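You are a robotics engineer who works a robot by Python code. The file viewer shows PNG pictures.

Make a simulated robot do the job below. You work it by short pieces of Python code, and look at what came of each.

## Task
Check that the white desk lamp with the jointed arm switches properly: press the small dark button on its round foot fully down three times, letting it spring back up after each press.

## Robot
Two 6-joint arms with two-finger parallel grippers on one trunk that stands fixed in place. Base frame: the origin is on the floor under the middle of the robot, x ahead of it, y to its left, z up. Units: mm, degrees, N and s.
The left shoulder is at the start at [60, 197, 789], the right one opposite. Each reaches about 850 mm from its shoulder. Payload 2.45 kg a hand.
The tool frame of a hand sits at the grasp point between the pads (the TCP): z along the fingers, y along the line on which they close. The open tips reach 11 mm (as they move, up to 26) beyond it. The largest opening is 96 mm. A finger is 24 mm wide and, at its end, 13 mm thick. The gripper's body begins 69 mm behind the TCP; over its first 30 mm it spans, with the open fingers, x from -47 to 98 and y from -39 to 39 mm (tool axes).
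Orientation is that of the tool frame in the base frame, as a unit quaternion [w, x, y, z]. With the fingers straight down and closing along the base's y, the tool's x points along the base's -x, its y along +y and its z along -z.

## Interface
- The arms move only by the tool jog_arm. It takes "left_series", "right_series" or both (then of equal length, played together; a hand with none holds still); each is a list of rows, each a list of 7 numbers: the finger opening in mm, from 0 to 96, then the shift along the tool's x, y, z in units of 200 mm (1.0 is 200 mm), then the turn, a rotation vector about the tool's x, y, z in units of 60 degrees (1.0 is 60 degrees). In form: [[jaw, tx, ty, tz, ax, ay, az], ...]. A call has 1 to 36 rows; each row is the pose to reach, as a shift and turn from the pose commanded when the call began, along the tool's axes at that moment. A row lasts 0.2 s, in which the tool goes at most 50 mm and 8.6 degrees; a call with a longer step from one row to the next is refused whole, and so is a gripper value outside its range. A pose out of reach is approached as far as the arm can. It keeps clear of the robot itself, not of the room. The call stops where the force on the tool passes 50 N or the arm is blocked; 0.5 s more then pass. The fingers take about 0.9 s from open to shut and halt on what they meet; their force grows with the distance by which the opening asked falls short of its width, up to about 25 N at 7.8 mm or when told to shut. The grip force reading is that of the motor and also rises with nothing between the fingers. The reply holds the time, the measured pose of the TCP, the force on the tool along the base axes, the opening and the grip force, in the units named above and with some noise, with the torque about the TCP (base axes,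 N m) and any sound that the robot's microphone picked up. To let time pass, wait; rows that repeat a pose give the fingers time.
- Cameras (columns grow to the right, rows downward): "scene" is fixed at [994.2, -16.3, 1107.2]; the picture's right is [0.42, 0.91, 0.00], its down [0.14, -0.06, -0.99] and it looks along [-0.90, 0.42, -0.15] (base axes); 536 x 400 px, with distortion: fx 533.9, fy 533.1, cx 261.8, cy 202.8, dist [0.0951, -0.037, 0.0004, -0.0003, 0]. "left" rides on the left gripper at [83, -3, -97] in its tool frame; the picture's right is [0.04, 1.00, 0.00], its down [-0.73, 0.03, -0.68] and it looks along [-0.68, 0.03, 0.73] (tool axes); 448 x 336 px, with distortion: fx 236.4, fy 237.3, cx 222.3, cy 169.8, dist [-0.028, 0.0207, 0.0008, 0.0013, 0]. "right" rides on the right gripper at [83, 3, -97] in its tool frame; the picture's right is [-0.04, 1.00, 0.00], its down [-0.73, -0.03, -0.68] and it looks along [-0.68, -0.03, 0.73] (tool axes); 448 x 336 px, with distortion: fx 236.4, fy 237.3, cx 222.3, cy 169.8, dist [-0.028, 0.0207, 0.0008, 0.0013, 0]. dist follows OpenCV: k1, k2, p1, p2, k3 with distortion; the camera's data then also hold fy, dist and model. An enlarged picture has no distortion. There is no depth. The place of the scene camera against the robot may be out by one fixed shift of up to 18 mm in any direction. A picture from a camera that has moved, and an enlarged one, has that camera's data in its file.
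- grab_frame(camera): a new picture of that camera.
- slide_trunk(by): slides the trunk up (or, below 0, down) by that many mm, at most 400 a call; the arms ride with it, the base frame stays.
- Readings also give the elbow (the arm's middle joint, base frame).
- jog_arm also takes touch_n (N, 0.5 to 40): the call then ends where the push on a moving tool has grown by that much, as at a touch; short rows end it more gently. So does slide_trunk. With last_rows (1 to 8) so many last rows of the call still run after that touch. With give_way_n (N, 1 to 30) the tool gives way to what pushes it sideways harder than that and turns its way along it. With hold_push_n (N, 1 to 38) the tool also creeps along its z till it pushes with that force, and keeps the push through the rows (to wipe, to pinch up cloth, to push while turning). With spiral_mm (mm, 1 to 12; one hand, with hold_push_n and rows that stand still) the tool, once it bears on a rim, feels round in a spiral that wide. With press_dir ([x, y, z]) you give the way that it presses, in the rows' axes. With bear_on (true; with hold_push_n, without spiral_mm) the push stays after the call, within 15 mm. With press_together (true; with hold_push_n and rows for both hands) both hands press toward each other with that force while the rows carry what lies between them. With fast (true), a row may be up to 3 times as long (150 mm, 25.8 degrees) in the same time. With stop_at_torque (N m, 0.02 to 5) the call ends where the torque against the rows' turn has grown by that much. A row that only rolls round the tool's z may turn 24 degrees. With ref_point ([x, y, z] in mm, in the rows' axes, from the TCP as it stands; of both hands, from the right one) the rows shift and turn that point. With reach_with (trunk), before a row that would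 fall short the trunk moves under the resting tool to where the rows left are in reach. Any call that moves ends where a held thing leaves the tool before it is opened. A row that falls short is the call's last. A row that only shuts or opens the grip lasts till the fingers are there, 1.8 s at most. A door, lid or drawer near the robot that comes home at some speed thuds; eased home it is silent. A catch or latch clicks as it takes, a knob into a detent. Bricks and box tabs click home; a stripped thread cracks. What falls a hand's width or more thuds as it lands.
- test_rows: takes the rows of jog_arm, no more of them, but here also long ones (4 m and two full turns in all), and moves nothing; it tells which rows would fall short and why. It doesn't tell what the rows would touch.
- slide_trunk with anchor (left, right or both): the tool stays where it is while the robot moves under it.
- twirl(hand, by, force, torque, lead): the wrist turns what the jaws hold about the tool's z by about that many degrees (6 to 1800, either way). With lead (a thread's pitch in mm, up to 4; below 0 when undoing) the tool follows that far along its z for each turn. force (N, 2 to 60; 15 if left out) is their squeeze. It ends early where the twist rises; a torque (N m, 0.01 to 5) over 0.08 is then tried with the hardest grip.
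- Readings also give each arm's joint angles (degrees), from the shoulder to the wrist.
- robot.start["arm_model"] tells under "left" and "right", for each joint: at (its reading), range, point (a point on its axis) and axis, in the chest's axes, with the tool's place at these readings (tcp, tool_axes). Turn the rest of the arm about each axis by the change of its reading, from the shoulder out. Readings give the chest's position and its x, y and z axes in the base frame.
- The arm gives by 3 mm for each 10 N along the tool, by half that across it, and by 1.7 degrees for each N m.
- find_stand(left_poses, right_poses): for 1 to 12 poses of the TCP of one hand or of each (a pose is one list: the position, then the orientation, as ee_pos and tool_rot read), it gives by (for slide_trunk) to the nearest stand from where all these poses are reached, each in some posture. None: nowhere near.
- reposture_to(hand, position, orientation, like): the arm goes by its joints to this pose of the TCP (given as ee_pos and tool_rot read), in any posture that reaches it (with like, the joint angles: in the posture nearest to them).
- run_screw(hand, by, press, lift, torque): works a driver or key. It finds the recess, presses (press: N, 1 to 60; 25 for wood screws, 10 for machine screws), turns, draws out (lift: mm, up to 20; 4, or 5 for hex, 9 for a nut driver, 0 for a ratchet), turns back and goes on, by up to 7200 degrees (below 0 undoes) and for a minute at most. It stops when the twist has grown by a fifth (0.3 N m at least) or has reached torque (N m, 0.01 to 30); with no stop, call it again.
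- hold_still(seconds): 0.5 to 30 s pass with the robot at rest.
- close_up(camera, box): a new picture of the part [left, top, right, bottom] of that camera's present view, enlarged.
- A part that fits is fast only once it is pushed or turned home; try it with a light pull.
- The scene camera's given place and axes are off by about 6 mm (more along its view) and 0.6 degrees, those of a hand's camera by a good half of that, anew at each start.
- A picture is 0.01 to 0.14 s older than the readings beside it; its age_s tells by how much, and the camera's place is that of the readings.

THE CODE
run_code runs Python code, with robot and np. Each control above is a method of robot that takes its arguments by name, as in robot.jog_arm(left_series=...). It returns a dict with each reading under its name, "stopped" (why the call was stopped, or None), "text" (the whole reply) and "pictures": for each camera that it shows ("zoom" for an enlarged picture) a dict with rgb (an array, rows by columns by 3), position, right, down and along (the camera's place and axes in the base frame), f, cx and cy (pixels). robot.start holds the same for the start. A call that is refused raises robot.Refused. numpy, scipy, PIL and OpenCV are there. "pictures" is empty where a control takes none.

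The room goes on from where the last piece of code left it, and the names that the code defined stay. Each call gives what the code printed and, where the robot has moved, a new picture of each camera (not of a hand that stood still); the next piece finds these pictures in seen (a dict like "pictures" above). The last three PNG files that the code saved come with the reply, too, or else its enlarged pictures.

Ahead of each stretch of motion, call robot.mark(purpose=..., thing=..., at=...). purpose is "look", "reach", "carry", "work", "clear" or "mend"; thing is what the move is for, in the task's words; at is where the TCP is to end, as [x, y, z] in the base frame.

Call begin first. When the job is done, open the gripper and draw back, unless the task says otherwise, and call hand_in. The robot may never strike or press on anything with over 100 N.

Request:
begin()

```text
The code runs in /workdir/runs/start0.
clock: 0.0
left_ee_pos: [69.2, 576.0, 976.9]
left_tool_rot: [0.0, 0.0, 1.0, 0.0]
left_ft_force: [-0.4, 0.7, -0.7]
left_moment: [-0.02, -0.02, -0.02]
left_gripper_width: 96.1
left_grasp_force: 0.1
left_joint angles: [87.9, -7.5, 0.0, 65.8, -0.7, 101.7, -88.2]
left_elbow: [61.7, 303.9, 1106.8]
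right_ee_pos: [437.2, 34.9, 972.6]
right_tool_rot: [-0.001, 0.0, 1.0, 0.0]
right_ft_force: [-0.3, 0.3, -1.0]
right_moment: [0.01, 0.01, -0.01]
right_gripper_width: 96.2
right_grasp_force: 0.1
right_joint angles: [-43.5, 39.4, 0.0, 44.4, -15.3, 109.6, 40.0]
right_elbow: [234.8, -123.1, 1065.9]
trunk travel left (down, up): [-264.0, 326.0]
chest position: [1.1, 0.1, 786.6]
chest axes: [[1.0, 0.0, -0.0003], [0.0, 1.0, 0.0], [0.0003, 0.0, 1.0]]
at 0 s; pictures: scene, right, left
```

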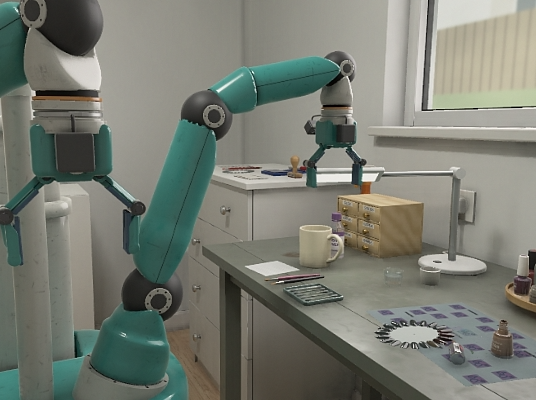

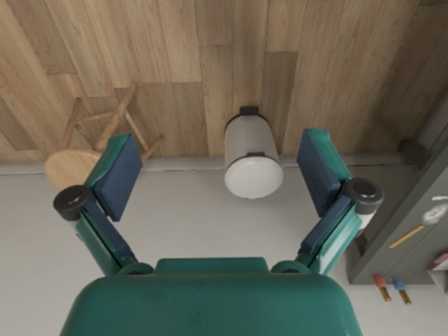

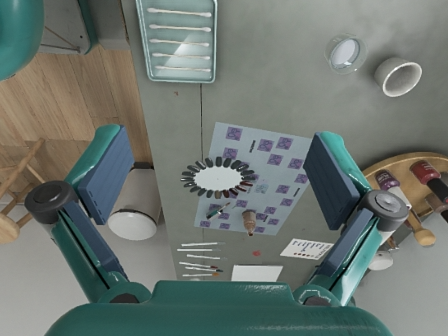

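```python
import json
from PIL import Image
print(robot.start.keys())
for k,p in robot.start['pictures'].items():
    print(k,{a:b for a,b in p.items() if a!='rgb'})
print(robot.start['arm_model'])
z=robot.close_up(camera='scene',box=[410,230,500,297])
z1=z['pictures']['zoom'];print({a:b for a,b in z1.items() if a!='rgb'},z1['rgb'].shape)
Image.fromarray(z1['rgb']).save('a.png')
z=robot.close_up(camera='scene',box=[290,110,530,290])
z2=z['pictures']['zoom']
Image.fromarray(z2['rgb']).save('b.png')
```

```text
dict_keys(['stopped', 'text', 'clock', 'left_ee_pos', 'left_tool_rot', 'left_ft_force', 'left_moment', 'left_gripper_width', 'left_grasp_force', 'left_joint angles', 'left_elbow', 'right_ee_pos', 'right_tool_rot', 'right_ft_force', 'right_moment', 'right_gripper_width', 'right_grasp_force', 'right_joint angles', 'right_elbow', 'trunk travel left (down, up)', 'chest position', 'chest axes', 'pictures', 'arm_model'])
scene {'position': array([ 994.2,  -16.3, 1107.2]), 'right': array([0.42  , 0.9075, 0.    ]), 'down': array([ 0.1381, -0.0639, -0.9884]), 'along': array([-0.8969,  0.4152, -0.1521]), 'f': 533.9, 'cx': 261.8, 'cy': 202.8, 'fy': 533.1, 'dist': array([ 0.0951, -0.037 ,  0.0004, -0.0003,  0.    ]), 'model': 'radial', 'age_s': 0.029}
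right {'position': array([ 353.1,   38.4, 1068.8]), 'right': array([3.970e-02, 9.992e-01, 8.000e-04]), 'down': array([ 0.7339, -0.0297,  0.6785]), 'along': array([ 0.6781, -0.0263, -0.7345]), 'f': 236.4, 'cx': 222.3, 'cy': 169.8, 'fy': 237.3, 'dist': array([-0.028 ,  0.0207,  0.0008,  0.0013,  0.    ]), 'model': 'radial', 'age_s': 0.027}
left {'position': array([ -14.9,  573. , 1075.2]), 'right': array([-3.980e-02,  9.992e-01,  1.000e-04]), 'down': array([0.7336, 0.0292, 0.6789]), 'along': array([ 0.6784,  0.027 , -0.7342]), 'f': 236.4, 'cx': 222.3, 'cy': 169.8, 'fy': 237.3, 'dist': array([-0.028 ,  0.0207,  0.0008,  0.0013,  0.    ]), 'model': 'radial', 'age_s': 0.044}
{'left': {'at': [87.9, -7.53, 0.0, 65.75, -0.73, 101.73, -88.17], 'range': [[-129.0, 129.0], [-84.0, 118.0], [0.0, 0.0], [2.0, 147.0], [-164.0, 164.0], [-115.0, 115.0], [-172.0, 172.0]], 'point': [[59.8, 142.9, -147.0], [59.8, 197.2, 1.5], [59.2, 218.9, 99.6], [59.3, 304.4, 320.6], [61.5, 386.5, 374.0], [67.5, 576.3, 413.4], [67.6, 576.3, 343.4]], 'axis': [[-0.0003, 0.3429, 0.9394], [-0.9993, 0.0345, -0.0129], [0.0, 0.0, 0.0], [-0.9993, 0.0345, -0.0129], [-0.0311, -0.9786, -0.2034], [-0.9995, 0.0319, -0.0004], [-0.0004, 0.0, 1.0]], 'slides': [False, False, False, False, False, False, False], 'tcp': [67.6, 576.3, 191.8], 'tool_axes': [[-1.0, 0.0, -0.0004], [0.0, 1.0, 0.0], [0.0004, 0.0, -1.0]]}, 'right': {'at': [-43.49, 39.37, 0.0, 44.44, -15.31, 109.63, 40.03], 'range': [[-129.0, 129.0], [-84.0, 118.0], [0.0, 0.0], [2.0, 147.0], [-164.0, 164.0], [-115.0, 115.0], [-172.0, 172.0]], 'point': [[59.8, -143.0, -147.1], [59.8, -197.2, 1.5], [105.9, -182.7, 89.5], [233.6, -123.2, 280.1], [296.6, -82.5, 343.1], [436.5, 34.9, 408.3], [436.5, 34.9, 338.3]], 'axis': [[0.0003, 0.3429, -0.9394], [-0.6884, 0.6814, 0.2486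], [0.0, 0.0, 0.0], [-0.6884, 0.6814, 0.2486], [0.7211, 0.6057, 0.3363], [-0.6432, 0.7657, -0.0001], [0.0003, 0.0002, -1.0]], 'slides': [False, False, False, False, False, False, False], 'tcp': [436.6, 35.0, 186.7], 'tool_axes': [[-1.0, 0.0, -0.0003], [0.0, 1.0, 0.0002], [0.0003, 0.0002, -1.0]]}}
{'position': array([ 994.2,  -16.3, 1107.2]), 'right': array([0.42  , 0.9075, 0.    ]), 'down': array([ 0.1381, -0.0639, -0.9884]), 'along': array([-0.8969,  0.4152, -0.1521]), 'f': 3168.7, 'cx': -863.1, 'cy': -158.7, 'age_s': 0.029} (396, 536, 3)
at 0 s; pictures: a.png, b.png
```

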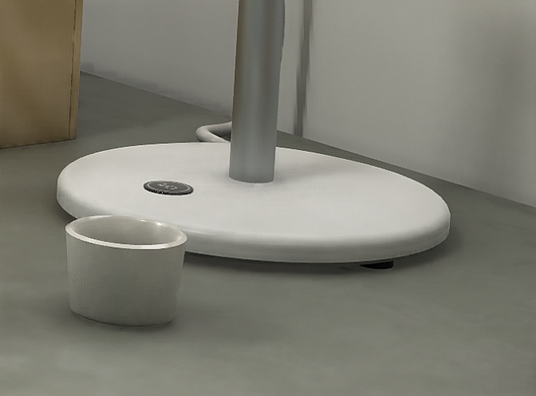

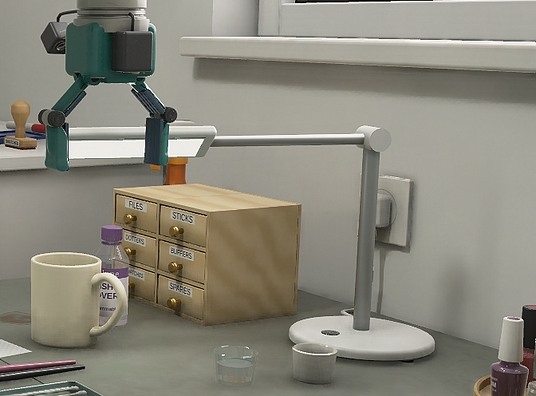

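```python
import cv2
def ray(p,u,v):
    fx=p['f'];fy=p.get('fy',fx)
    if 'dist' in p and p['dist'] is not None:
        K=np.array([[fx,0,p['cx']],[0,fy,p['cy']],[0,0,1.]])
        x,y=cv2.undistortPoints(np.array([[[u,v]]],float),K,np.array(p['dist'],float))[0,0]
    else: x=(u-p['cx'])/fx;y=(v-p['cy'])/fy
    d=np.array(p['along'])+x*np.array(p['right'])+y*np.array(p['down'])
    return np.array(p['position'],float),d/np.linalg.norm(d)
def tri(*rs):
    A=np.zeros((3,3));b=np.zeros(3)
    for o,d in rs:
        M=np.eye(3)-np.outer(d,d);A+=M;b+=M@o
    X=np.linalg.solve(A,b)
    return X.round(1),[round(float(np.linalg.norm(np.cross(X-o,d))),1) for o,d in rs]
def atz(r,z):
    o,d=r;return (o+d*(z-o[2])/d[2]).round(1)
def proj(p,X):
    d=np.array(X,float)-p['position'];c=np.array([d@p['right'],d@p['down'],d@p['along']])
    fx=p['f'];fy=p.get('fy',fx)
    K=np.array([[fx,0,p['cx']],[0,fy,p['cy']],[0,0,1.]])
    return cv2.projectPoints(c[None],np.zeros(3),np.zeros(3),K,np.array(p.get('dist',np.zeros(5)),float))[0][0,0].round(1)
def cu(cam,box,name):
    p=robot.close_up(camera=cam,box=box)['pictures']['zoom'];Image.fromarray(p['rgb']).save(name);return p
l1=cu('left',[308,10,448,115],'a.png')
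s3=cu('scene',[375,245,455,305],'b.png')
s4=cu('scene',[290,140,400,222],'c.png')
```

```text
at 0 s; pictures: a.png, b.png, c.png
```

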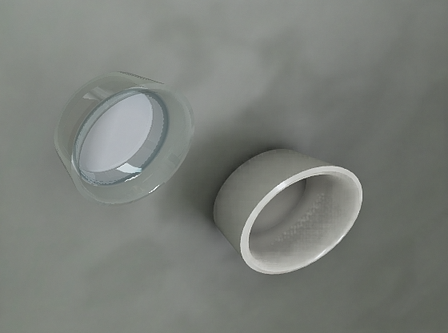

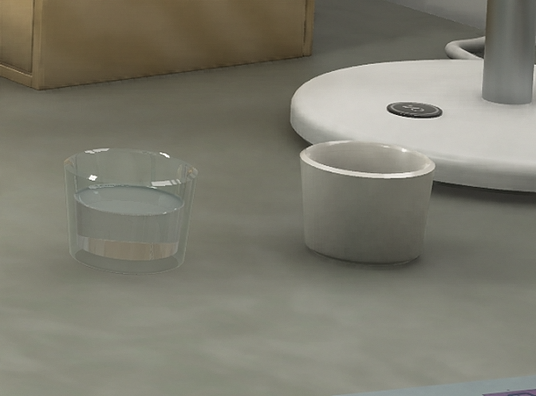

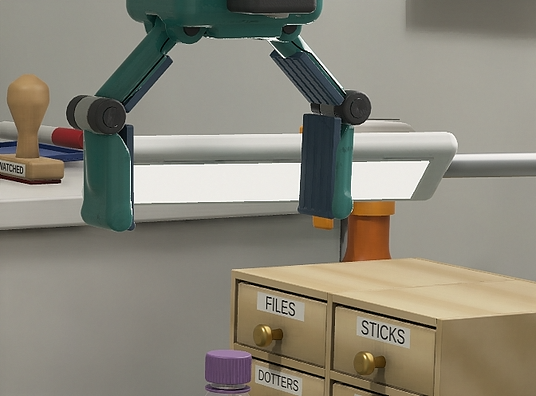

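```python
cup=tri(ray(l1,302,220),ray(s3,367.5,160));print('cup rim',cup)
print('glass rim',tri(ray(l1,134,143),ray(s3,131,168)))
S=robot.start['pictures']['scene'];L=robot.start['pictures']['left']
print('wheel',tri(ray(L,217,178),ray(S,415,334)))
print('polish top',tri(ray(L,251,234),ray(S,503,321)))
print('tcp proj',proj(s4,robot.start['left_ee_pos']))
for z in (770,780,790,800,810):
    print(z,'cupbase',atz(ray(s3,364,247),z),'btn',atz(ray(z1,168,187),z),'pole',atz(ray(z1,252,177),z),'L',atz(ray(z1,57,188),z),'R',atz(ray(z1,450,212),z))
```

```text
cup rim (array([ 96.3, 809.9, 777.2]), [2.2, 2.2])
glass rim (array([ 70.3, 730.1, 777.3]), [2.6, 2.6])
wheel (array([313.8, 579. , 747.6]), [4.4, 4.4])
polish top (array([424.9, 652.9, 799.6]), [2.0, 2.0])
tcp proj [218.9 216.3]
770 cupbase [152.1 760.9 770. ] btn [ 27.5 896.4 770. ] pole [ 29.8 939.3 770. ] L [  9.7 854.1 770. ] R [104.1 970.9 770. ]
780 cupbase [177.1 737.8 780. ] btn [ 56.2 869.3 780. ] pole [ 58.4 911.  780. ] L [ 38.9 828.2 780. ] R [130.5 941.6 780. ]
790 cupbase [202.1 714.8 790. ] btn [ 84.9 842.2 790. ] pole [ 87.  882.6 790. ] L [ 68.1 802.4 790. ] R [156.9 912.3 790. ]
800 cupbase [227.  691.8 800. ] btn [113.5 815.2 800. ] pole [115.6 854.3 800. ] L [ 97.3 776.6 800. ] R [183.3 883.  800. ]
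810 cupbase [252.  668.7 810. ] btn [142.2 788.1 810. ] pole [144.2 825.9 810. ] L [126.5 750.8 810. ] R [209.7 853.8 810. ]
at 0 s; pictures: none, as the robot has not moved
```

```python
s5=cu('scene',[395,150,485,217],'a.png')
s6=cu('scene',[425,245,465,275],'b.png')
s7=cu('scene',[200,30,536,280],'c.png')
```

```text
at 0 s; pictures: a.png, b.png, c.png
```

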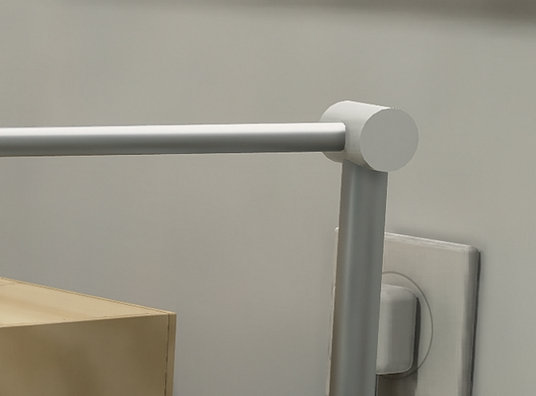

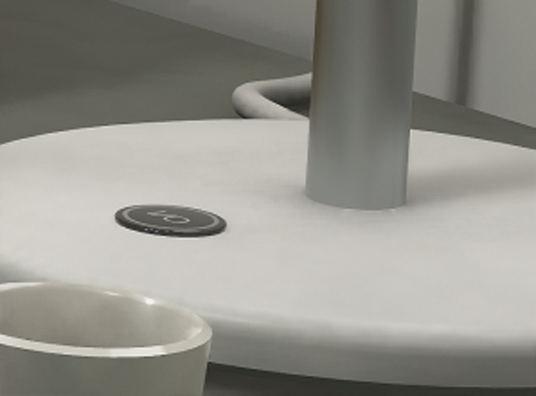

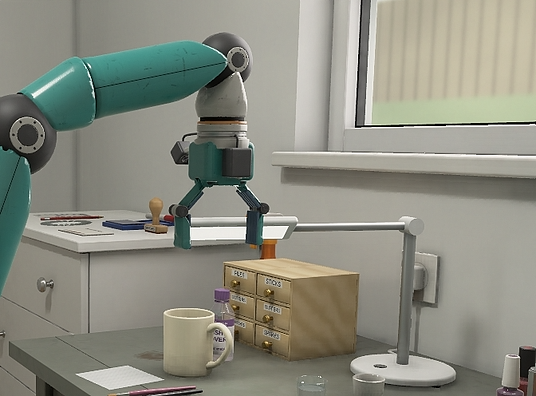

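```python
zt=767
btn=atz(ray(s6,171,218),zt);pole=atz(ray(s6,356,197),zt);print(btn,pole)
print('btn L/R',atz(ray(s6,115,215),zt),atz(ray(s6,227,223),zt))
def near_vert(r,xy):
    o,d=r;t=(np.array(xy[:2])-o[:2])@d[:2]/(d[:2]@d[:2]);return (o+d*t).round(1)
top=near_vert(ray(s5,368,136),pole);print('hinge',top)
for nm,p,uv in [('arm',s5,(0,142)),('head near',s4,(450,165)),('head far',s4,(110,170))]:
    r=ray(p,*uv);print(nm,atz(r,top[2]))
    for x in (-60,-30,0,15,30): 
        o,d=r;print('   ',(o+d*(x-o[0])/d[0]).round())
print('rubber foot',atz(ray(z1,377,267),747))
print('box corners',atz(ray(z2,204,326),747),atz(ray(z2,297,315),747))
b=atz(ray(z2,204,326),747);print(near_vert(ray(z2,208,212),b))
print('mug',atz(ray(z2,64,338),747),'bottle',atz(ray(z2,112,322),747))
print('desk back',atz(ray(z1,536,207),747),atz(ray(z1,90,75),747))
print('desk front',atz(ray(S,203,247),747),atz(ray(S,405,399),747))
```

```text
[ 18.4 905.2 767. ] [ 21.3 947.3 767. ]
btn L/R [ 12.4 897.3 767. ] [ 25.5 912.  767. ]
hinge [ 22.1 948.1 981.6]
arm [-20.9 796.2 981.6]
    [-60. 827. 977.]
    [-30. 803. 980.]
    [  0. 779. 984.]
    [ 15. 767. 986.]
    [ 30. 755. 988.]
head near [-30.8 773.3 981.6]
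    [-60. 796. 978.]
    [-30. 773. 982.]
    [  0. 750. 985.]
    [ 15. 738. 987.]
    [ 30. 726. 989.]
head far [-80.  609.2 981.6]
    [-60. 598. 984.]
    [-30. 580. 987.]
    [  0. 563. 991.]
    [ 15. 554. 993.]
    [ 30. 545. 994.]
rubber foot [ 91.5 946.9 747. ]
box corners [-123.5  840.7  747. ] [-118.8  979.2  747. ]
[-123.5  840.8  885.9]
mug [-147.1  660.2  747. ] bottle [-186.3  750.7  747. ]
desk back [  53.  1077.8  747. ] [-223.1 1077.8  747. ]
desk front [-440.6  461.4  747. ] [473.7 430.1 747. ]
at 0 s; pictures: none, as the robot has not moved
```

```python
f1=cu('scene',[90,190,180,260],'a.png')
f2=cu('scene',[296,158,372,196],'b.png')
f3=cu('left',[280,115,420,245],'c.png')
```

```text
at 0 s; pictures: a.png, b.png, c.png
```

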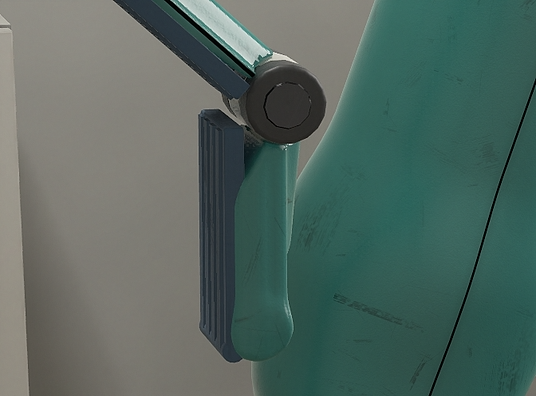

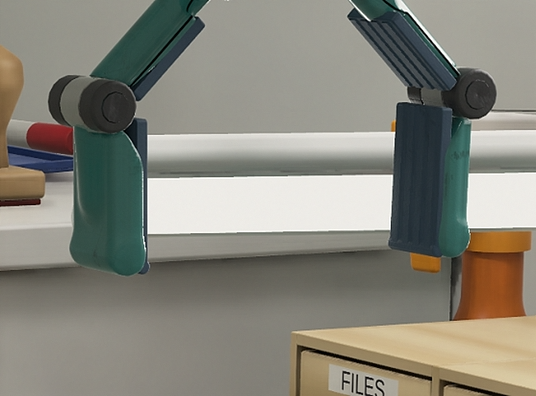

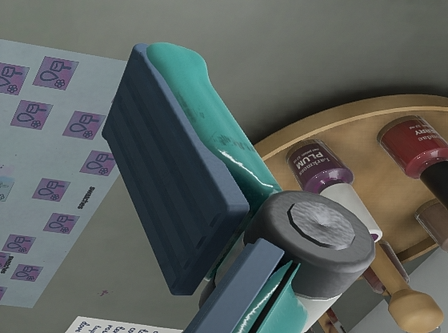

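```python
from scipy.spatial.transform import Rotation as Rot, Slerp
def Rq(q): return Rot.from_quat([q[1],q[2],q[3],q[0]])
def qR(R):
    q=R.as_quat();return [q[3],q[0],q[1],q[2]]
def unit(v): v=np.array(v,float);return v/np.linalg.norm(v)
P0=np.array(robot.start['left_ee_pos']);R0=Rq(robot.start['left_tool_rot'])
back=unit([0.44,-0.35,0.83])
zt_=-back
xt=np.array([-0.25,-0.9,-0.25]);xt=unit(xt-zt_*(xt@zt_));yt=np.cross(zt_,xt)
R1=Rot.from_matrix(np.c_[xt,yt,zt_]);print(R1.as_matrix().round(2),'down in tool',R1.inv().apply([0,0,-1]).round(2),np.degrees((R0.inv()*R1).magnitude()))
def rows_from(Pc,Rc,poses,jaws):
    out=[]
    for (P,R),j in zip(poses,jaws):
        out.append([float(j)]+list(Rc.inv().apply(P-Pc)/200)+list(np.degrees((Rc.inv()*R).as_rotvec())/60))
    return out
def boxpts(x,y,z,n=5):
    return np.array([[a,b,c] for a in np.linspace(*x,n) for b in np.linspace(*y,n) for c in np.linspace(*z,n)])
def handpts(j):
    h=j/2
    return np.vstack([boxpts((-12,12),(-h-13,h+13),(-30,26)),boxpts((-20,20),(-h-30,h+30),(-69,-20)),boxpts((-47,45),(-42,42),(-270,-69),8),boxpts((45,105),(-25,25),(-140,-69))])
def segd(X,a,b):
    a=np.array(a,float);b=np.array(b,float);t=np.clip((X-a)@(b-a)/((b-a)@(b-a)),0,1);return np.linalg.norm(X-a-t[:,None]*(b-a),axis=1).min()
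obst={'pole':([21,947,767],[21,947,982],10),'hinge':([0,952,982],[42,942,982],14),'arm':([21,947,982],[-31,773,982],7),'head':([-31,773,982],[-80,600,982],32),'cup':([96,810,750],[96,810,760],26)}
def clear(P,R,j):
    X=R.apply(handpts(j))+P
    return {k:round(segd(X,a,b)-r) for k,(a,b,r) in obst.items()}
corner=np.array([9,8,24.])
Ppress=btn-R1.apply(corner);print('press',Ppress,clear(Ppress,R1,0))
P1=Ppress+back*45+np.array([0,0,15]);print(P1)
N=16
sl=Slerp([0,1],Rot.concatenate([R0,R1]))
c1=P0+np.array([45,80,0]);c2=P1+np.array([45,-75,55])
poses=[]
for i in range(1,N+1):
    u=i/N;s=0.5*u+0.5*(3*u*u-2*u**3)
    P=(1-s)**3*P0+3*s*(1-s)**2*c1+3*s*s*(1-s)*c2+s**3*P1
    poses.append((P,sl(s)))
jaws=[max(0,96-16*i) for i in range(1,N+1)]
for (P,R),j in zip(poses,jaws): print(P.round(),clear(P,R,min(96,j+30)))
rows=rows_from(P0,R0,poses,jaws)
print(robot.test_rows(left_series=rows+rows_from(P0,R0,[(Ppress-[0,0,10],R1)],[0]))['text'])
```

```text
[[-0.26 -0.86 -0.44]
 [-0.93  0.1   0.35]
 [-0.26  0.5  -0.83]] down in tool [ 0.26 -0.5   0.83] 84.66588721788618
press [ 38.13739531 904.40122329 785.18783061] {'pole': 11, 'hinge': 55, 'arm': 74, 'head': 80, 'cup': 29}
[ 57.88808017 888.69045125 837.44480431]
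[ 74. 585. 977.] {'pole': 277, 'hinge': 267, 'arm': 132, 'head': 47, 'cup': 226}
[ 79. 598. 975.] {'pole': 268, 'hinge': 257, 'arm': 125, 'head': 49, 'cup': 218}
[ 85. 614. 972.] {'pole': 263, 'hinge': 250, 'arm': 123, 'head': 50, 'cup': 211}
[ 90. 633. 967.] {'pole': 253, 'hinge': 239, 'arm': 118, 'head': 49, 'cup': 201}
[ 94. 655. 960.] {'pole': 240, 'hinge': 226, 'arm': 112, 'head': 47, 'cup': 187}
[ 97. 680. 951.] {'pole': 225, 'hinge': 210, 'arm': 106, 'head': 44, 'cup': 171}
[ 98. 707. 940.] {'pole': 201, 'hinge': 186, 'arm': 95, 'head': 41, 'cup': 151}
[ 97. 734. 928.] {'pole': 175, 'hinge': 161, 'arm': 87, 'head': 38, 'cup': 130}
[ 95. 762. 914.] {'pole': 150, 'hinge': 138, 'arm': 80, 'head': 38, 'cup': 107}
[ 92. 788. 900.] {'pole': 126, 'hinge': 118, 'arm': 74, 'head': 41, 'cup': 84}
[ 87. 812. 887.] {'pole': 102, 'hinge': 97, 'arm': 72, 'head': 48, 'cup': 65}
[ 81. 834. 874.] {'pole': 80, 'hinge': 79, 'arm': 72, 'head': 54, 'cup': 52}
[ 75. 853. 862.] {'pole': 61, 'hinge': 65, 'arm': 72, 'head': 60, 'cup': 47}
[ 68. 868. 852.] {'pole': 46, 'hinge': 57, 'arm': 71, 'head': 66, 'cup': 50}
[ 63. 880. 844.] {'pole': 34, 'hinge': 52, 'arm': 69, 'head': 71, 'cup': 56}
[ 58. 889. 837.] {'pole': 26, 'hinge': 47, 'arm': 66, 'head': 75, 'cup': 56}
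left hand would fall short: row 12, 13, 14, 15, 16, 17 (row 12: the arm is stretched; short by 24.0 mm and 5.0 degrees; no clear posture reaches the last pose from here; it does with the tool turned by [24.0, 18.0, -5.0] degrees about the base axes; with reach_with the robot looks for a place from which the rows are in reach)
at 0 s; pictures: scene
```

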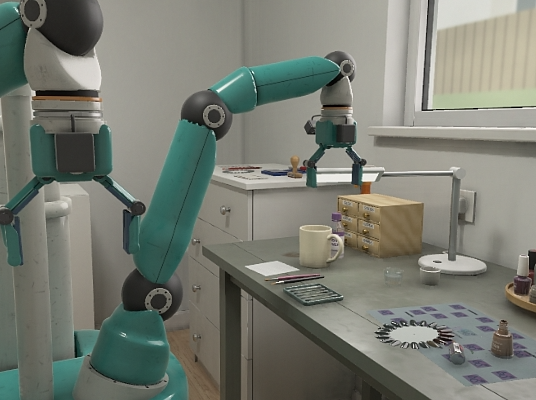

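```python
def mkR(back,gx):
    b=unit(back);z=-b;h=unit(np.cross(b,[0,0,1]));dn=np.array([0,0,-1.]);dn=dn-z*(dn@z);s=gx/np.linalg.norm(dn)
    x=h*np.sqrt(1-s*s)+unit(dn)*s
    return Rot.from_matrix(np.c_[x,np.cross(z,x),z])
obst['glass']=([70,730,750],[70,730,760],27)
back=unit([0.38,-0.58,0.72]);R1=mkR(back,0.25)
print(R1.as_matrix().round(2),'down in tool',R1.inv().apply([0,0,-1]).round(2),np.degrees((R0.inv()*R1).magnitude()))
corner=np.array([9,-10,23.])
Ppress=btn-R1.apply(corner);print('press',Ppress,clear(Ppress,R1,0),'lowest of body',(R1.apply(handpts(0)[250:])+Ppress)[:,2].min())
P1=Ppress+back*30+np.array([0,0,25]);print(P1)
N=16
sl=Slerp([0,1],Rot.concatenate([R0,R1]))
c1=P0+np.array([50,80,0]);c2=P1+np.array([50,-80,45])
poses=[]
for i in range(1,N+1):
    u=i/N;s=0.5*u+0.5*(3*u*u-2*u**3)
    P=(1-s)**3*P0+3*s*(1-s)**2*c1+3*s*s*(1-s)*c2+s**3*P1
    poses.append((P,sl(s)))
for (P,R),j in zip(poses,jaws): print(P.round(),clear(P,R,min(96,j+30)))
rows=rows_from(P0,R0,poses,jaws)
print(robot.test_rows(left_series=rows+rows_from(P0,R0,[(Ppress-[0,0,10],R1),(Ppress+[-15,15,-10],R1)],[0,0]))['text'])
```

```text
[[-0.64 -0.67 -0.38]
 [-0.73  0.36  0.58]
 [-0.25  0.65 -0.72]] down in tool [ 0.25 -0.65  0.72] 68.8146998660721
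press [ 26.18867816 902.05464526 792.28721487] {'pole': 7, 'hinge': 80, 'arm': 71, 'head': 50, 'cup': 34, 'glass': 61} lowest of body 799.560631562218
[ 37.5932409  884.64768108 838.89586006]
[ 74. 585. 977.] {'pole': 277, 'hinge': 267, 'arm': 133, 'head': 47, 'cup': 226, 'glass': 183}
[ 80. 598. 975.] {'pole': 268, 'hinge': 257, 'arm': 127, 'head': 49, 'cup': 219, 'glass': 179}
[ 86. 613. 972.] {'pole': 263, 'hinge': 252, 'arm': 125, 'head': 49, 'cup': 212, 'glass': 175}
[ 90. 632. 967.] {'pole': 256, 'hinge': 243, 'arm': 121, 'head': 47, 'cup': 202, 'glass': 168}
[ 93. 654. 959.] {'pole': 245, 'hinge': 231, 'arm': 115, 'head': 43, 'cup': 188, 'glass': 158}
[ 94. 678. 949.] {'pole': 231, 'hinge': 216, 'arm': 108, 'head': 36, 'cup': 171, 'glass': 145}
[ 94. 704. 938.] {'pole': 207, 'hinge': 192, 'arm': 95, 'head': 27, 'cup': 151, 'glass': 126}
[ 91. 730. 925.] {'pole': 181, 'hinge': 168, 'arm': 85, 'head': 19, 'cup': 130, 'glass': 105}
[ 86. 757. 911.] {'pole': 153, 'hinge': 144, 'arm': 71, 'head': 14, 'cup': 104, 'glass': 89}
[ 80. 783. 897.] {'pole': 126, 'hinge': 124, 'arm': 61, 'head': 14, 'cup': 80, 'glass': 80}
[ 73. 807. 883.] {'pole': 100, 'hinge': 107, 'arm': 56, 'head': 15, 'cup': 62, 'glass': 80}
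[ 65. 829. 871.] {'pole': 77, 'hinge': 95, 'arm': 55, 'head': 18, 'cup': 53, 'glass': 84}
[ 57. 847. 860.] {'pole': 56, 'hinge': 83, 'arm': 53, 'head': 22, 'cup': 51, 'glass': 84}
[ 50. 863. 851.] {'pole': 39, 'hinge': 72, 'arm': 54, 'head': 27, 'cup': 53, 'glass': 88}
[ 43. 876. 844.] {'pole': 27, 'hinge': 66, 'arm': 55, 'head': 33, 'cup': 49, 'glass': 85}
[ 38. 885. 839.] {'pole': 19, 'hinge': 62, 'arm': 56, 'head': 38, 'cup': 49, 'glass': 80}
every row is in reach
at 0 s; pictures: scene
```

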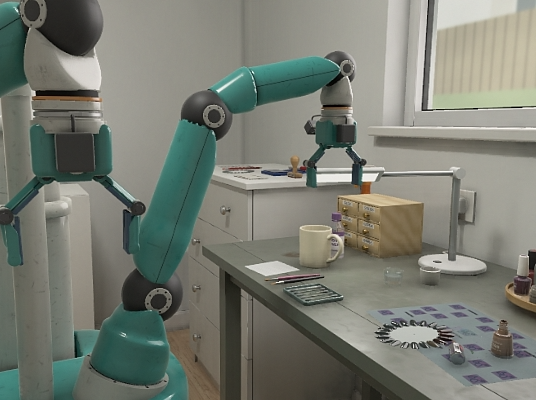

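```python
P1=Ppress+back*45+np.array([0,0,18]);print(P1)
c1=P0+np.array([70,70,-15]);c2=P1+np.array([80,-65,20])
poses=[]
for i in range(1,N+1):
    u=i/N;s=0.4*u+0.6*(3*u*u-2*u**3)
    P=(1-s)**3*P0+3*s*(1-s)**2*c1+3*s*s*(1-s)*c2+s**3*P1
    poses.append((P,sl(s)))
for (P,R),j in zip(poses,jaws): print(P.round(),clear(P,R,min(96,j+30)))
rows=rows_from(P0,R0,poses,jaws)
print(robot.test_rows(left_series=rows)['text'])
```

```text
[ 43.29552226 875.94419899 842.70018266]
[ 76. 583. 975.] {'pole': 279, 'hinge': 269, 'arm': 135, 'head': 47, 'cup': 226, 'glass': 182}
[ 84. 593. 972.] {'pole': 272, 'hinge': 261, 'arm': 132, 'head': 49, 'cup': 219, 'glass': 177}
[ 92. 608. 967.] {'pole': 269, 'hinge': 258, 'arm': 133, 'head': 51, 'cup': 211, 'glass': 172}
[100. 626. 960.] {'pole': 263, 'hinge': 250, 'arm': 132, 'head': 51, 'cup': 200, 'glass': 164}
[107. 648. 950.] {'pole': 253, 'hinge': 240, 'arm': 129, 'head': 49, 'cup': 184, 'glass': 152}
[112. 673. 939.] {'pole': 241, 'hinge': 226, 'arm': 126, 'head': 46, 'cup': 165, 'glass': 138}
[114. 700. 926.] {'pole': 218, 'hinge': 203, 'arm': 114, 'head': 43, 'cup': 142, 'glass': 119}
[112. 728. 912.] {'pole': 191, 'hinge': 179, 'arm': 99, 'head': 39, 'cup': 120, 'glass': 98}
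[108. 756. 898.] {'pole': 163, 'hinge': 156, 'arm': 86, 'head': 38, 'cup': 96, 'glass': 81}
[102. 783. 884.] {'pole': 135, 'hinge': 135, 'arm': 78, 'head': 38, 'cup': 70, 'glass': 73}
[ 93. 807. 872.] {'pole': 108, 'hinge': 118, 'arm': 74, 'head': 38, 'cup': 50, 'glass': 74}
[ 82. 828. 862.] {'pole': 84, 'hinge': 105, 'arm': 73, 'head': 39, 'cup': 39, 'glass': 80}
[ 71. 846. 854.] {'pole': 63, 'hinge': 93, 'arm': 69, 'head': 39, 'cup': 40, 'glass': 80}
[ 60. 860. 849.] {'pole': 46, 'hinge': 81, 'arm': 65, 'head': 40, 'cup': 47, 'glass': 84}
[ 51. 869. 845.] {'pole': 34, 'hinge': 73, 'arm': 63, 'head': 40, 'cup': 45, 'glass': 80}
[ 43. 876. 843.] {'pole': 27, 'hinge': 67, 'arm': 61, 'head': 41, 'cup': 47, 'glass': 78}
every row is in reach
at 0 s; pictures: scene
```

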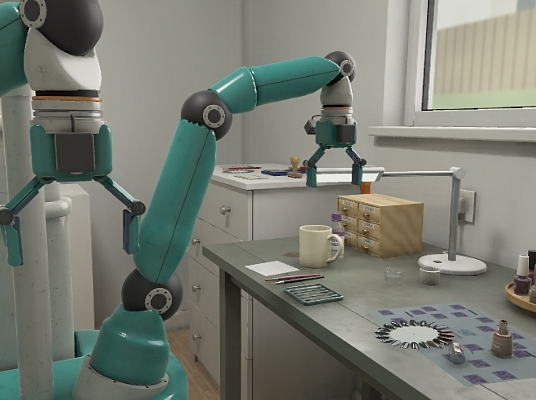

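```python
robot.mark(purpose='reach',thing='small dark button on the lamp foot',at=[float(v) for v in P1])
r=robot.jog_arm(left_series=rows);print(r['text'])
Pc,Rc=P1.copy(),R1
```

```text
clock: 4.2
left_ee_pos: [43.4, 875.6, 843.9]
left_tool_rot: [-0.042, -0.422, 0.825, 0.373]
left_ft_force: [0.1, -0.5, 0.6]
left_moment: [-0.01, 0.0, 0.02]
left_gripper_width: 0.3
left_grasp_force: 18.8
left_joint angles: [81.4, 26.5, 0.0, 48.4, -37.4, 54.9, -15.0]
left_elbow: [87.9, 464.0, 993.5]
right_ee_pos: [437.5, 35.0, 972.3]
right_tool_rot: [-0.001, 0.0, 1.0, 0.0]
right_ft_force: [0.1, 0.4, -0.3]
right_moment: [0.02, 0.0, 0.0]
right_gripper_width: 96.2
right_grasp_force: 0.0
right_joint angles: [-43.5, 39.4, 0.0, 44.4, -15.3, 109.6, 40.0]
right_elbow: [234.8, -123.1, 1065.9]
left joints allow a turn about the tool's z of: [150.0, -180.0]
trunk travel left (down, up): [-264.0, 326.0]
chest position: [1.1, 0.1, 786.6]
chest axes: [[1.0, 0.0, -0.0003], [0.0, 1.0, 0.0], [0.0003, 0.0, 1.0]]
at 4 s; pictures: scene, left
```

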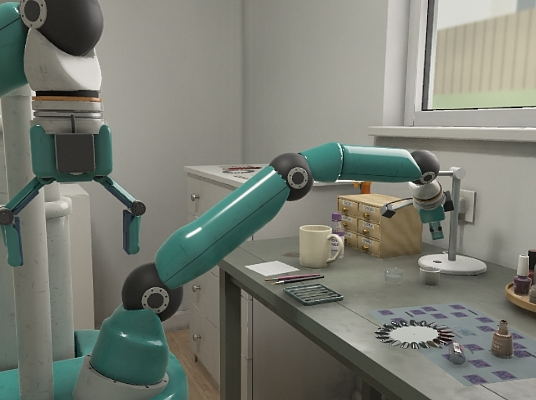

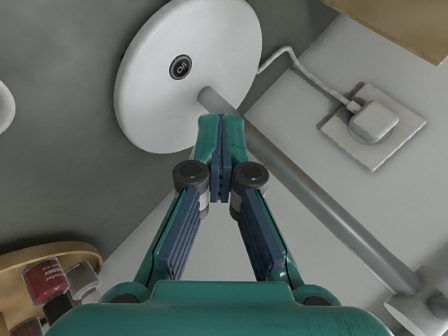

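```python
rA=r;LA=seen['left']
hA=cu('left',[150,45,230,105],'a.png')
hB=cu('left',[182,100,262,160],'b.png')
sA=cu('scene',[395,205,485,272],'c.png')
```

```text
at 4 s; pictures: a.png, b.png, c.png
```

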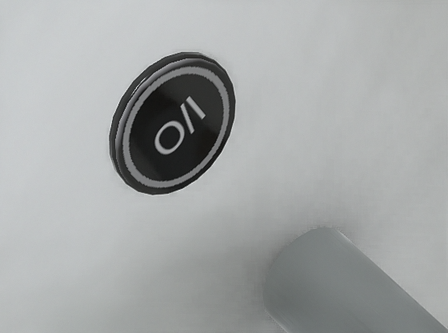

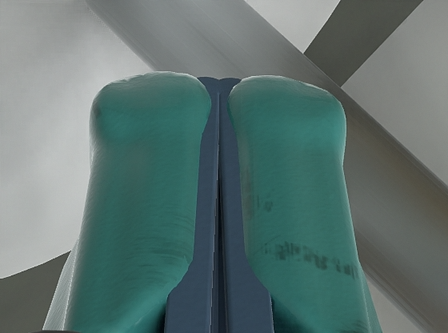

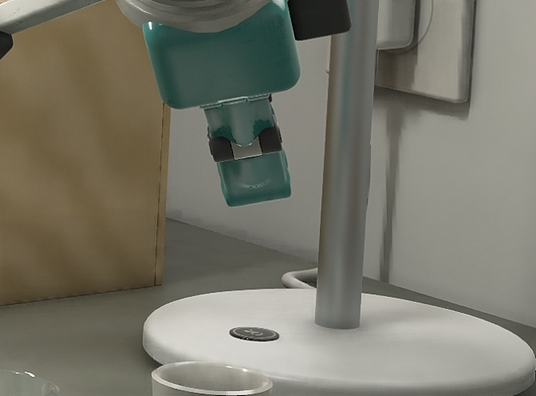

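```python
PA=np.array(rA['left_ee_pos']);RA=Rq(rA['left_tool_rot'])
print('btn',tri(ray(hA,177,126),ray(s6,171,217)))
print('pole',tri(ray(hA,309,279),ray(s6,356,197)))
print('cam in tool',RA.inv().apply(hA['position']-PA))
def tool_ray(p,u,v,P,R):
    o,d=ray(p,u,v);return R.inv().apply(o-P),R.inv().apply(d)
for uv in [(219,78),(160,71),(270,75),(91,115),(346,120),(219,300),(105,85)]:
    o,d=tool_ray(hB,*uv,PA,RA);print(uv,[(o+d*(x-o[0])/d[0]).round(1) for x in (12,10,8)])
def overlay(p,pts,name,sc=2):
    im=cv2.resize(p['rgb'],None,fx=sc,fy=sc,interpolation=cv2.INTER_CUBIC)
    for X in pts:
        u,v=proj(p,X);cv2.circle(im,(int(round((u+.5)*sc)),int(round((v+.5)*sc))),2,(255,0,0),-1)
    Image.fromarray(im).save(name)
sB=cu('scene',[415,215,460,265],'c.png')
tips=[RA.apply([x,y,z])+PA for x in(-12,12) for y in(-13,13) for z in (0,26)]
overlay(sB,tips,'a.png');overlay(hB,tips,'b.png')
```

```text
btn (array([ 21. , 898.1, 765.6]), [4.6, 4.6])
pole (array([ 21. , 944.1, 764.1]), [4.1, 4.1])
cam in tool [ 84.14200072  -1.69021711 -97.43283267]
(219, 78) [array([12. , -0. , 30.4]), array([10. ,  0. , 33.9]), array([ 8. ,  0.1, 37.5])]
(160, 71) [array([12. , -6.5, 31.4]), array([10. , -6.6, 35. ]), array([ 8. , -6.8, 38.6])]
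(270, 75) [array([12. ,  5.6, 31.5]), array([10. ,  5.8, 35. ]), array([ 8. ,  6. , 38.6])]
(91, 115) [array([ 12. , -13.3,  21.8]), array([ 10. , -13.6,  25.1]), array([  8. , -13.9,  28.4])]
(346, 120) [array([12. , 13.4, 22.7]), array([10. , 13.8, 26. ]), array([ 8. , 14.2, 29.3])]
(219, 300) [array([12. ,  0.3, -8.1]), array([10. ,  0.3, -5.6]), array([ 8. ,  0.4, -3.1])]
(105, 85) [array([ 12. , -12.3,  28. ]), array([ 10. , -12.6,  31.5]), array([  8. , -12.8,  34.9])]
at 4 s; pictures: c.png, a.png, b.png
```

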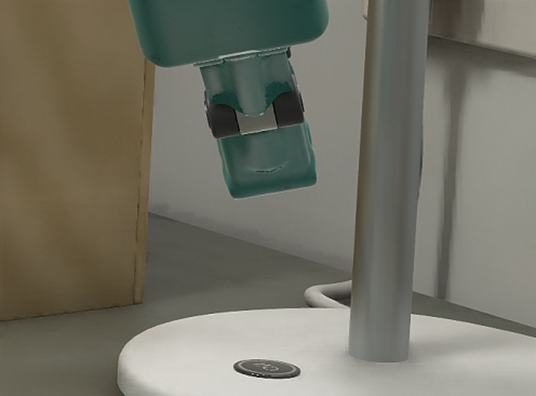

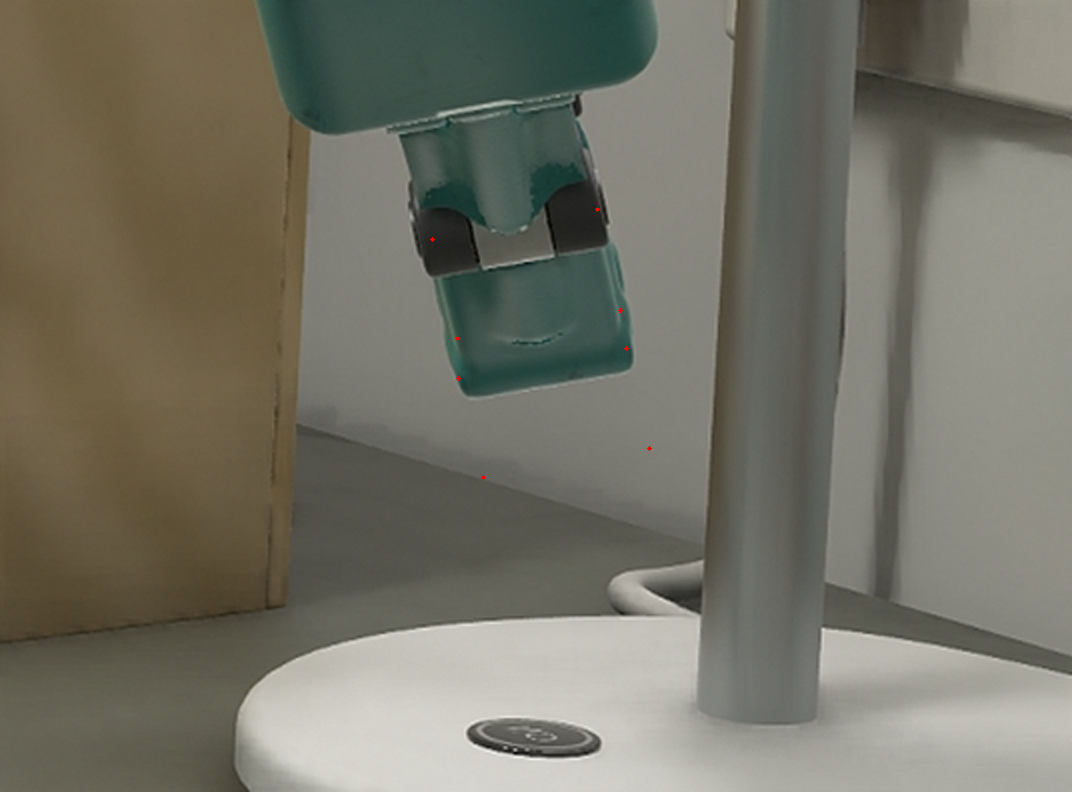

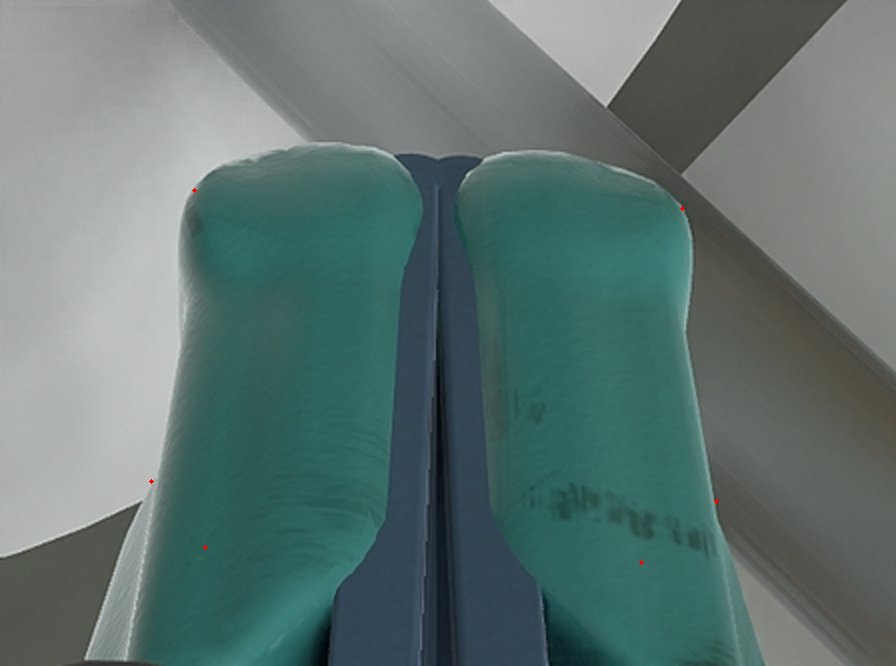

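```python
corner=np.array([11.2,-11,24.])
C=RA.apply(corner)+PA;print('corner',C)
def shift_for(r,X):
    o,d=r;e=X-o;return e-d*(e@d)
ds=shift_for(ray(sB,234,196.5),C);dh=shift_for(ray(hB,109,90),C);print(ds,dh,RA.inv().apply(dh))
def sh(r,s):return r[0]+s,r[1]
B,res=tri(sh(ray(hA,177,126),dh),sh(ray(s6,171,217),ds));print('btn',B,res)
Pl,res=tri(sh(ray(hA,309,279),dh),sh(ray(s6,356,197),ds));print('pole',Pl,res)
print('unshifted hand',tri(ray(hA,177,126),sh(ray(s6,171,217),ds)))
for uv in [(135,188),(213,60),(120,140),(233,110),(108,140),(160,196),(193,52)]:
    print(uv,(atz(sh(ray(hA,*uv),dh),B[2])-B).round(1))
sC=cu('scene',[380,140,480,215],'c.png')
```

```text
corner [ 34.32540111 877.35433182 816.7519987 ]
[ 3.21746794  0.56855917 -9.21273413] [1.22366918 0.99415566 1.61867746] [-1.90457548  0.60317493 -1.05574652]
btn [ 20.4 905.6 756.9] [1.3, 1.3]
pole [ 20.7 951.6 756.4] [0.1, 0.1]
unshifted hand (array([ 19.6, 905.3, 756. ]), [2.4, 2.4])
(135, 188) [9.9 0.  0. ]
(213, 60) [-10.   -4.8   0. ]
(120, 140) [ 6.6 -8.   0. ]
(233, 110) [-7.8  4.4  0. ]
(108, 140) [ 7.7 -9.6  0. ]
(160, 196) [8.2 4.7 0. ]
(193, 52) [-8.6 -8.4  0. ]
at 4 s; pictures: c.png
```

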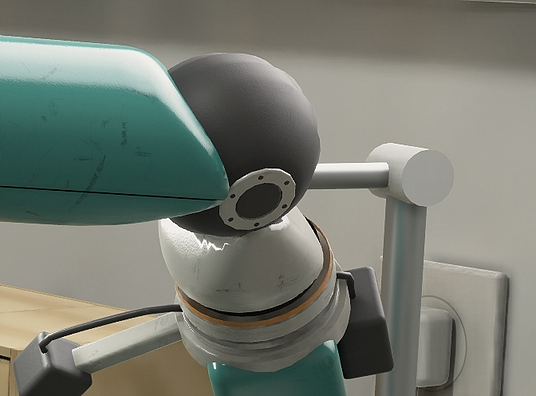

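```python
B=np.array([20.5,905.2,757.])
R2=mkR(back,0.36);print(R2.as_matrix().round(2))
obst['pole']=([20.7,951.6,757],[20.7,951.6,972],10)
aim=B+unit([*R2.apply([1,0,0])[:2],0])*1.5
Ptouch=aim-R2.apply(corner)
print(Ptouch,clear(Ptouch-[0,0,4],R2,0),(R2.apply(handpts(0)[250:])+Ptouch)[:,2].min())
Ph=Ptouch+[0,0,9]
sl=Slerp([0,1],Rot.concatenate([Rc,R2]));poses=[]
cm=Ph+np.array([3,-4,22])
for i in range(1,7):
    u=i/6;s=0.3*u+0.7*(3*u*u-2*u**3)
    poses.append(((1-s)**2*Pc+2*s*(1-s)*cm+s*s*Ph,sl(s)))
rows=rows_from(Pc,Rc,poses,[0]*6)
t=robot.test_rows(left_series=rows+rows_from(Pc,Rc,[(Ptouch-[0,0,12],R2)],[0]))['text'];print(t)
if 'every row' in t and min(clear(Ptouch,R2,0).values())>8:
    robot.mark(purpose='reach',thing='small dark button on the lamp foot',at=[float(v) for v in Ph])
    r=robot.jog_arm(left_series=rows);print(r['text'])
    Pc,Rc=Ph.copy(),R2
```

```text
[[-0.51 -0.77 -0.38]
 [-0.78  0.23  0.58]
 [-0.36  0.59 -0.72]]
[ 26.03029847 901.30366492 784.84132205] {'pole': 14, 'hinge': 85, 'arm': 85, 'head': 61, 'cup': 20, 'glass': 35} 781.9175562104809
every row is in reach
clock: 5.9
left_ee_pos: [24.8, 900.6, 796.1]
left_tool_rot: [-0.009, -0.495, 0.785, 0.374]
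left_ft_force: [0.8, 0.2, -0.4]
left_moment: [0.02, 0.01, -0.04]
left_gripper_width: 0.3
left_grasp_force: 19.1
left_joint angles: [84.2, 33.7, 0.0, 43.6, -36.1, 51.5, -5.8]
left_elbow: [83.9, 489.1, 957.3]
right_ee_pos: [437.5, 34.9, 972.4]
right_tool_rot: [-0.001, 0.0, 1.0, 0.0]
right_ft_force: [-0.3, 0.4, 0.7]
right_moment: [0.01, 0.01, -0.03]
right_gripper_width: 96.2
right_grasp_force: 0.3
right_joint angles: [-43.5, 39.4, 0.0, 44.4, -15.3, 109.6, 40.0]
right_elbow: [234.8, -123.1, 1065.9]
left joints allow a turn about the tool's z of: [160.0, -170.0]
trunk travel left (down, up): [-264.0, 326.0]
chest position: [1.1, 0.1, 786.6]
chest axes: [[1.0, 0.0, -0.0003], [0.0, 1.0, 0.0], [0.0003, 0.0, 1.0]]
at 6 s; pictures: scene, left
```

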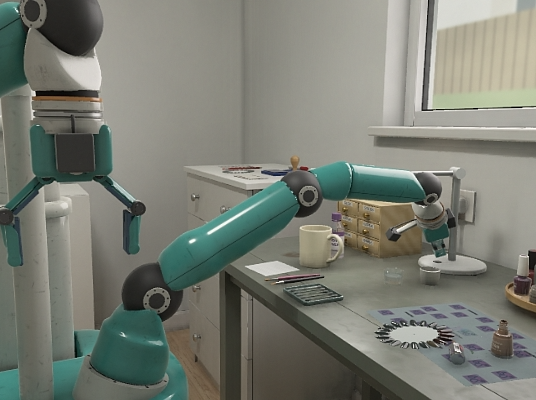

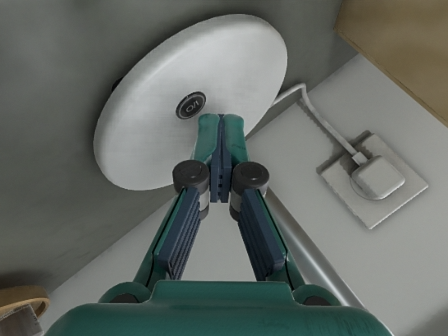

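```python
rB=r;PB=np.array(r['left_ee_pos']);RB=Rq(r['left_tool_rot']);seen0=seen
HB=[165,80,245,140];SB=[400,228,490,295]
hC=cu('left',HB,'a.png');sD=cu('scene',[420,240,460,270],'b.png')
C=RB.apply(corner)+PB;print(C)
dhB=RB.apply(RA.inv().apply(dh))
line=[C-[0,0,k] for k in (0,4,8,C[2]-757)]
overlay(hC,[X-dhB for X in line],'a.png');overlay(sD,[X-ds for X in line],'b.png')
sE=cu('scene',[280,140,480,290],'c.png')
```

```text
[ 18.33389858 903.15046818 768.27690448]
at 6 s; pictures: a.png, b.png, c.png
```

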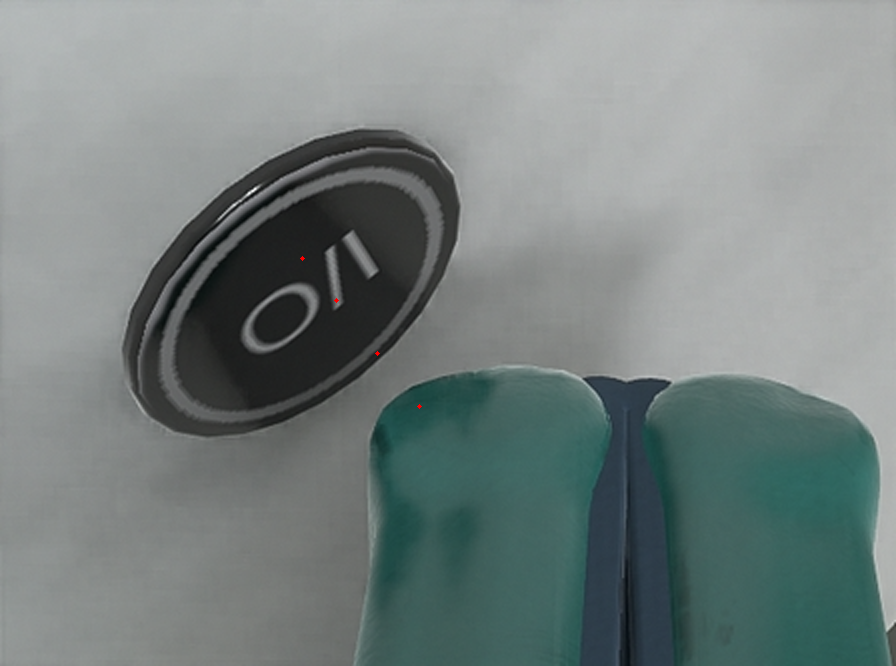

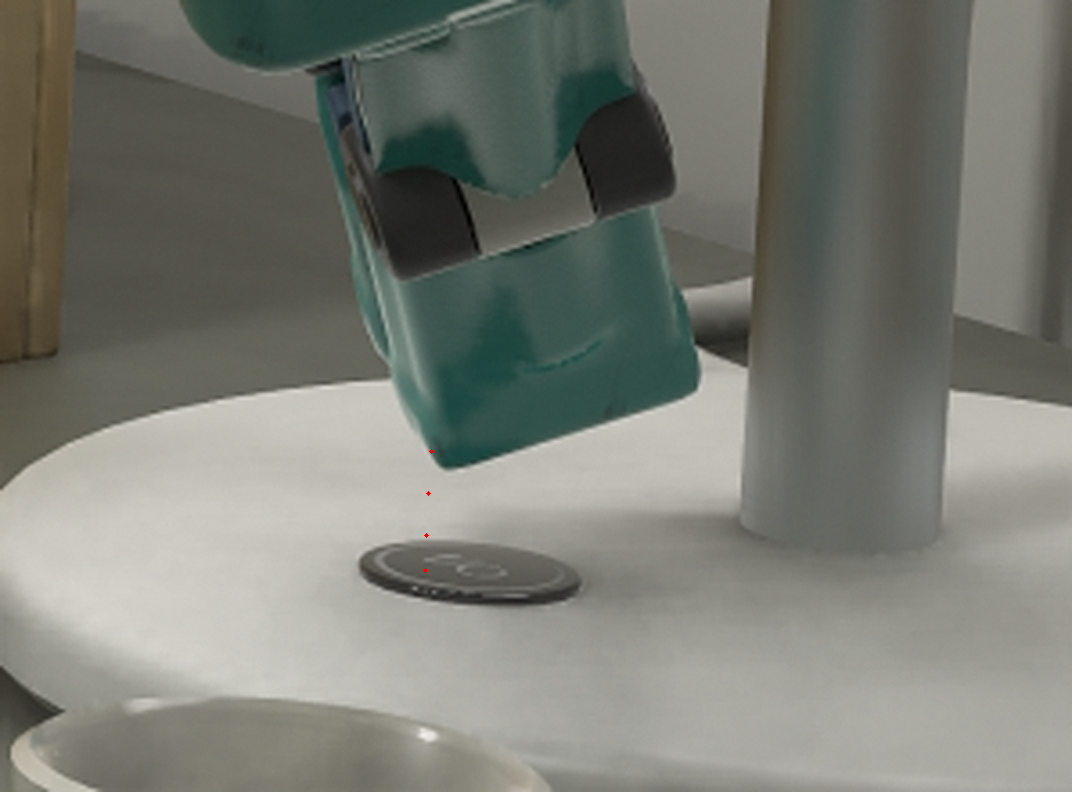

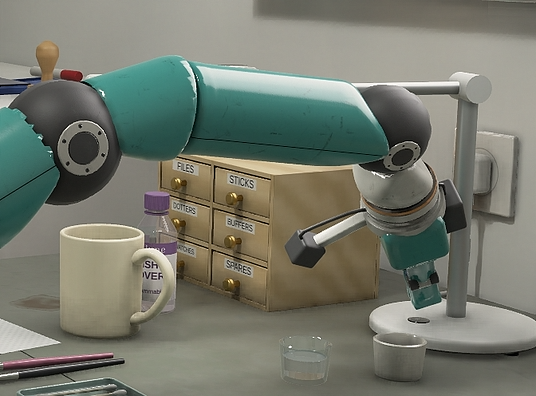

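```python
def rel_rows(ds_,jaw=0): return [[jaw]+list(Rc.inv().apply(np.array(d,float))/200)+[0,0,0] for d in ds_]
robot.mark(purpose='work',thing='small dark button on the lamp foot',at=[float(v) for v in Ptouch-[0,0,2]])
r=robot.jog_arm(left_series=rel_rows([[0.5,0.5,-d] for d in (3.5,7,9,10.2,11.2,12.2,13.2,14.2,15,15.8,16.6,17.4,18.2)]),touch_n=8);print(r['text'])
hD=cu('left',HB,'a.png');sF=cu('scene',[420,240,460,270],'b.png')
```

```text
clock: 8.5
left_ee_pos: [24.4, 902.0, 787.2]
left_tool_rot: [-0.007, -0.494, 0.784, 0.375]
left_ft_force: [-0.1, 1.5, 2.3]
left_moment: [0.04, 0.02, 0.0]
left_gripper_width: 0.3
left_grasp_force: 19.0
left_joint angles: [84.2, 33.7, 0.0, 45.7, -37.1, 49.4, -4.0]
left_elbow: [83.9, 489.1, 957.3]
right_ee_pos: [437.4, 34.9, 972.4]
right_tool_rot: [-0.001, 0.0, 1.0, 0.0]
right_ft_force: [0.1, 0.0, 0.0]
right_moment: [-0.01, -0.01, 0.01]
right_gripper_width: 96.2
right_grasp_force: 0.2
right_joint angles: [-43.5, 39.4, 0.0, 44.3, -15.3, 109.7, 40.0]
right_elbow: [234.8, -123.1, 1065.9]
left joints allow a turn about the tool's z of: [160.0, -170.0]
trunk travel left (down, up): [-264.0, 326.0]
chest position: [1.0, 0.1, 786.6]
chest axes: [[1.0, 0.0, -0.0003], [0.0, 1.0, 0.0001], [0.0003, -0.0001, 1.0]]
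heard: click
stopped in row 11 (left hand): the force on the tool changed by as much as was asked; the commanded pose now lies on the row's line, as far along as the tool got
at 8 s; pictures: scene, left, a.png, b.png
```

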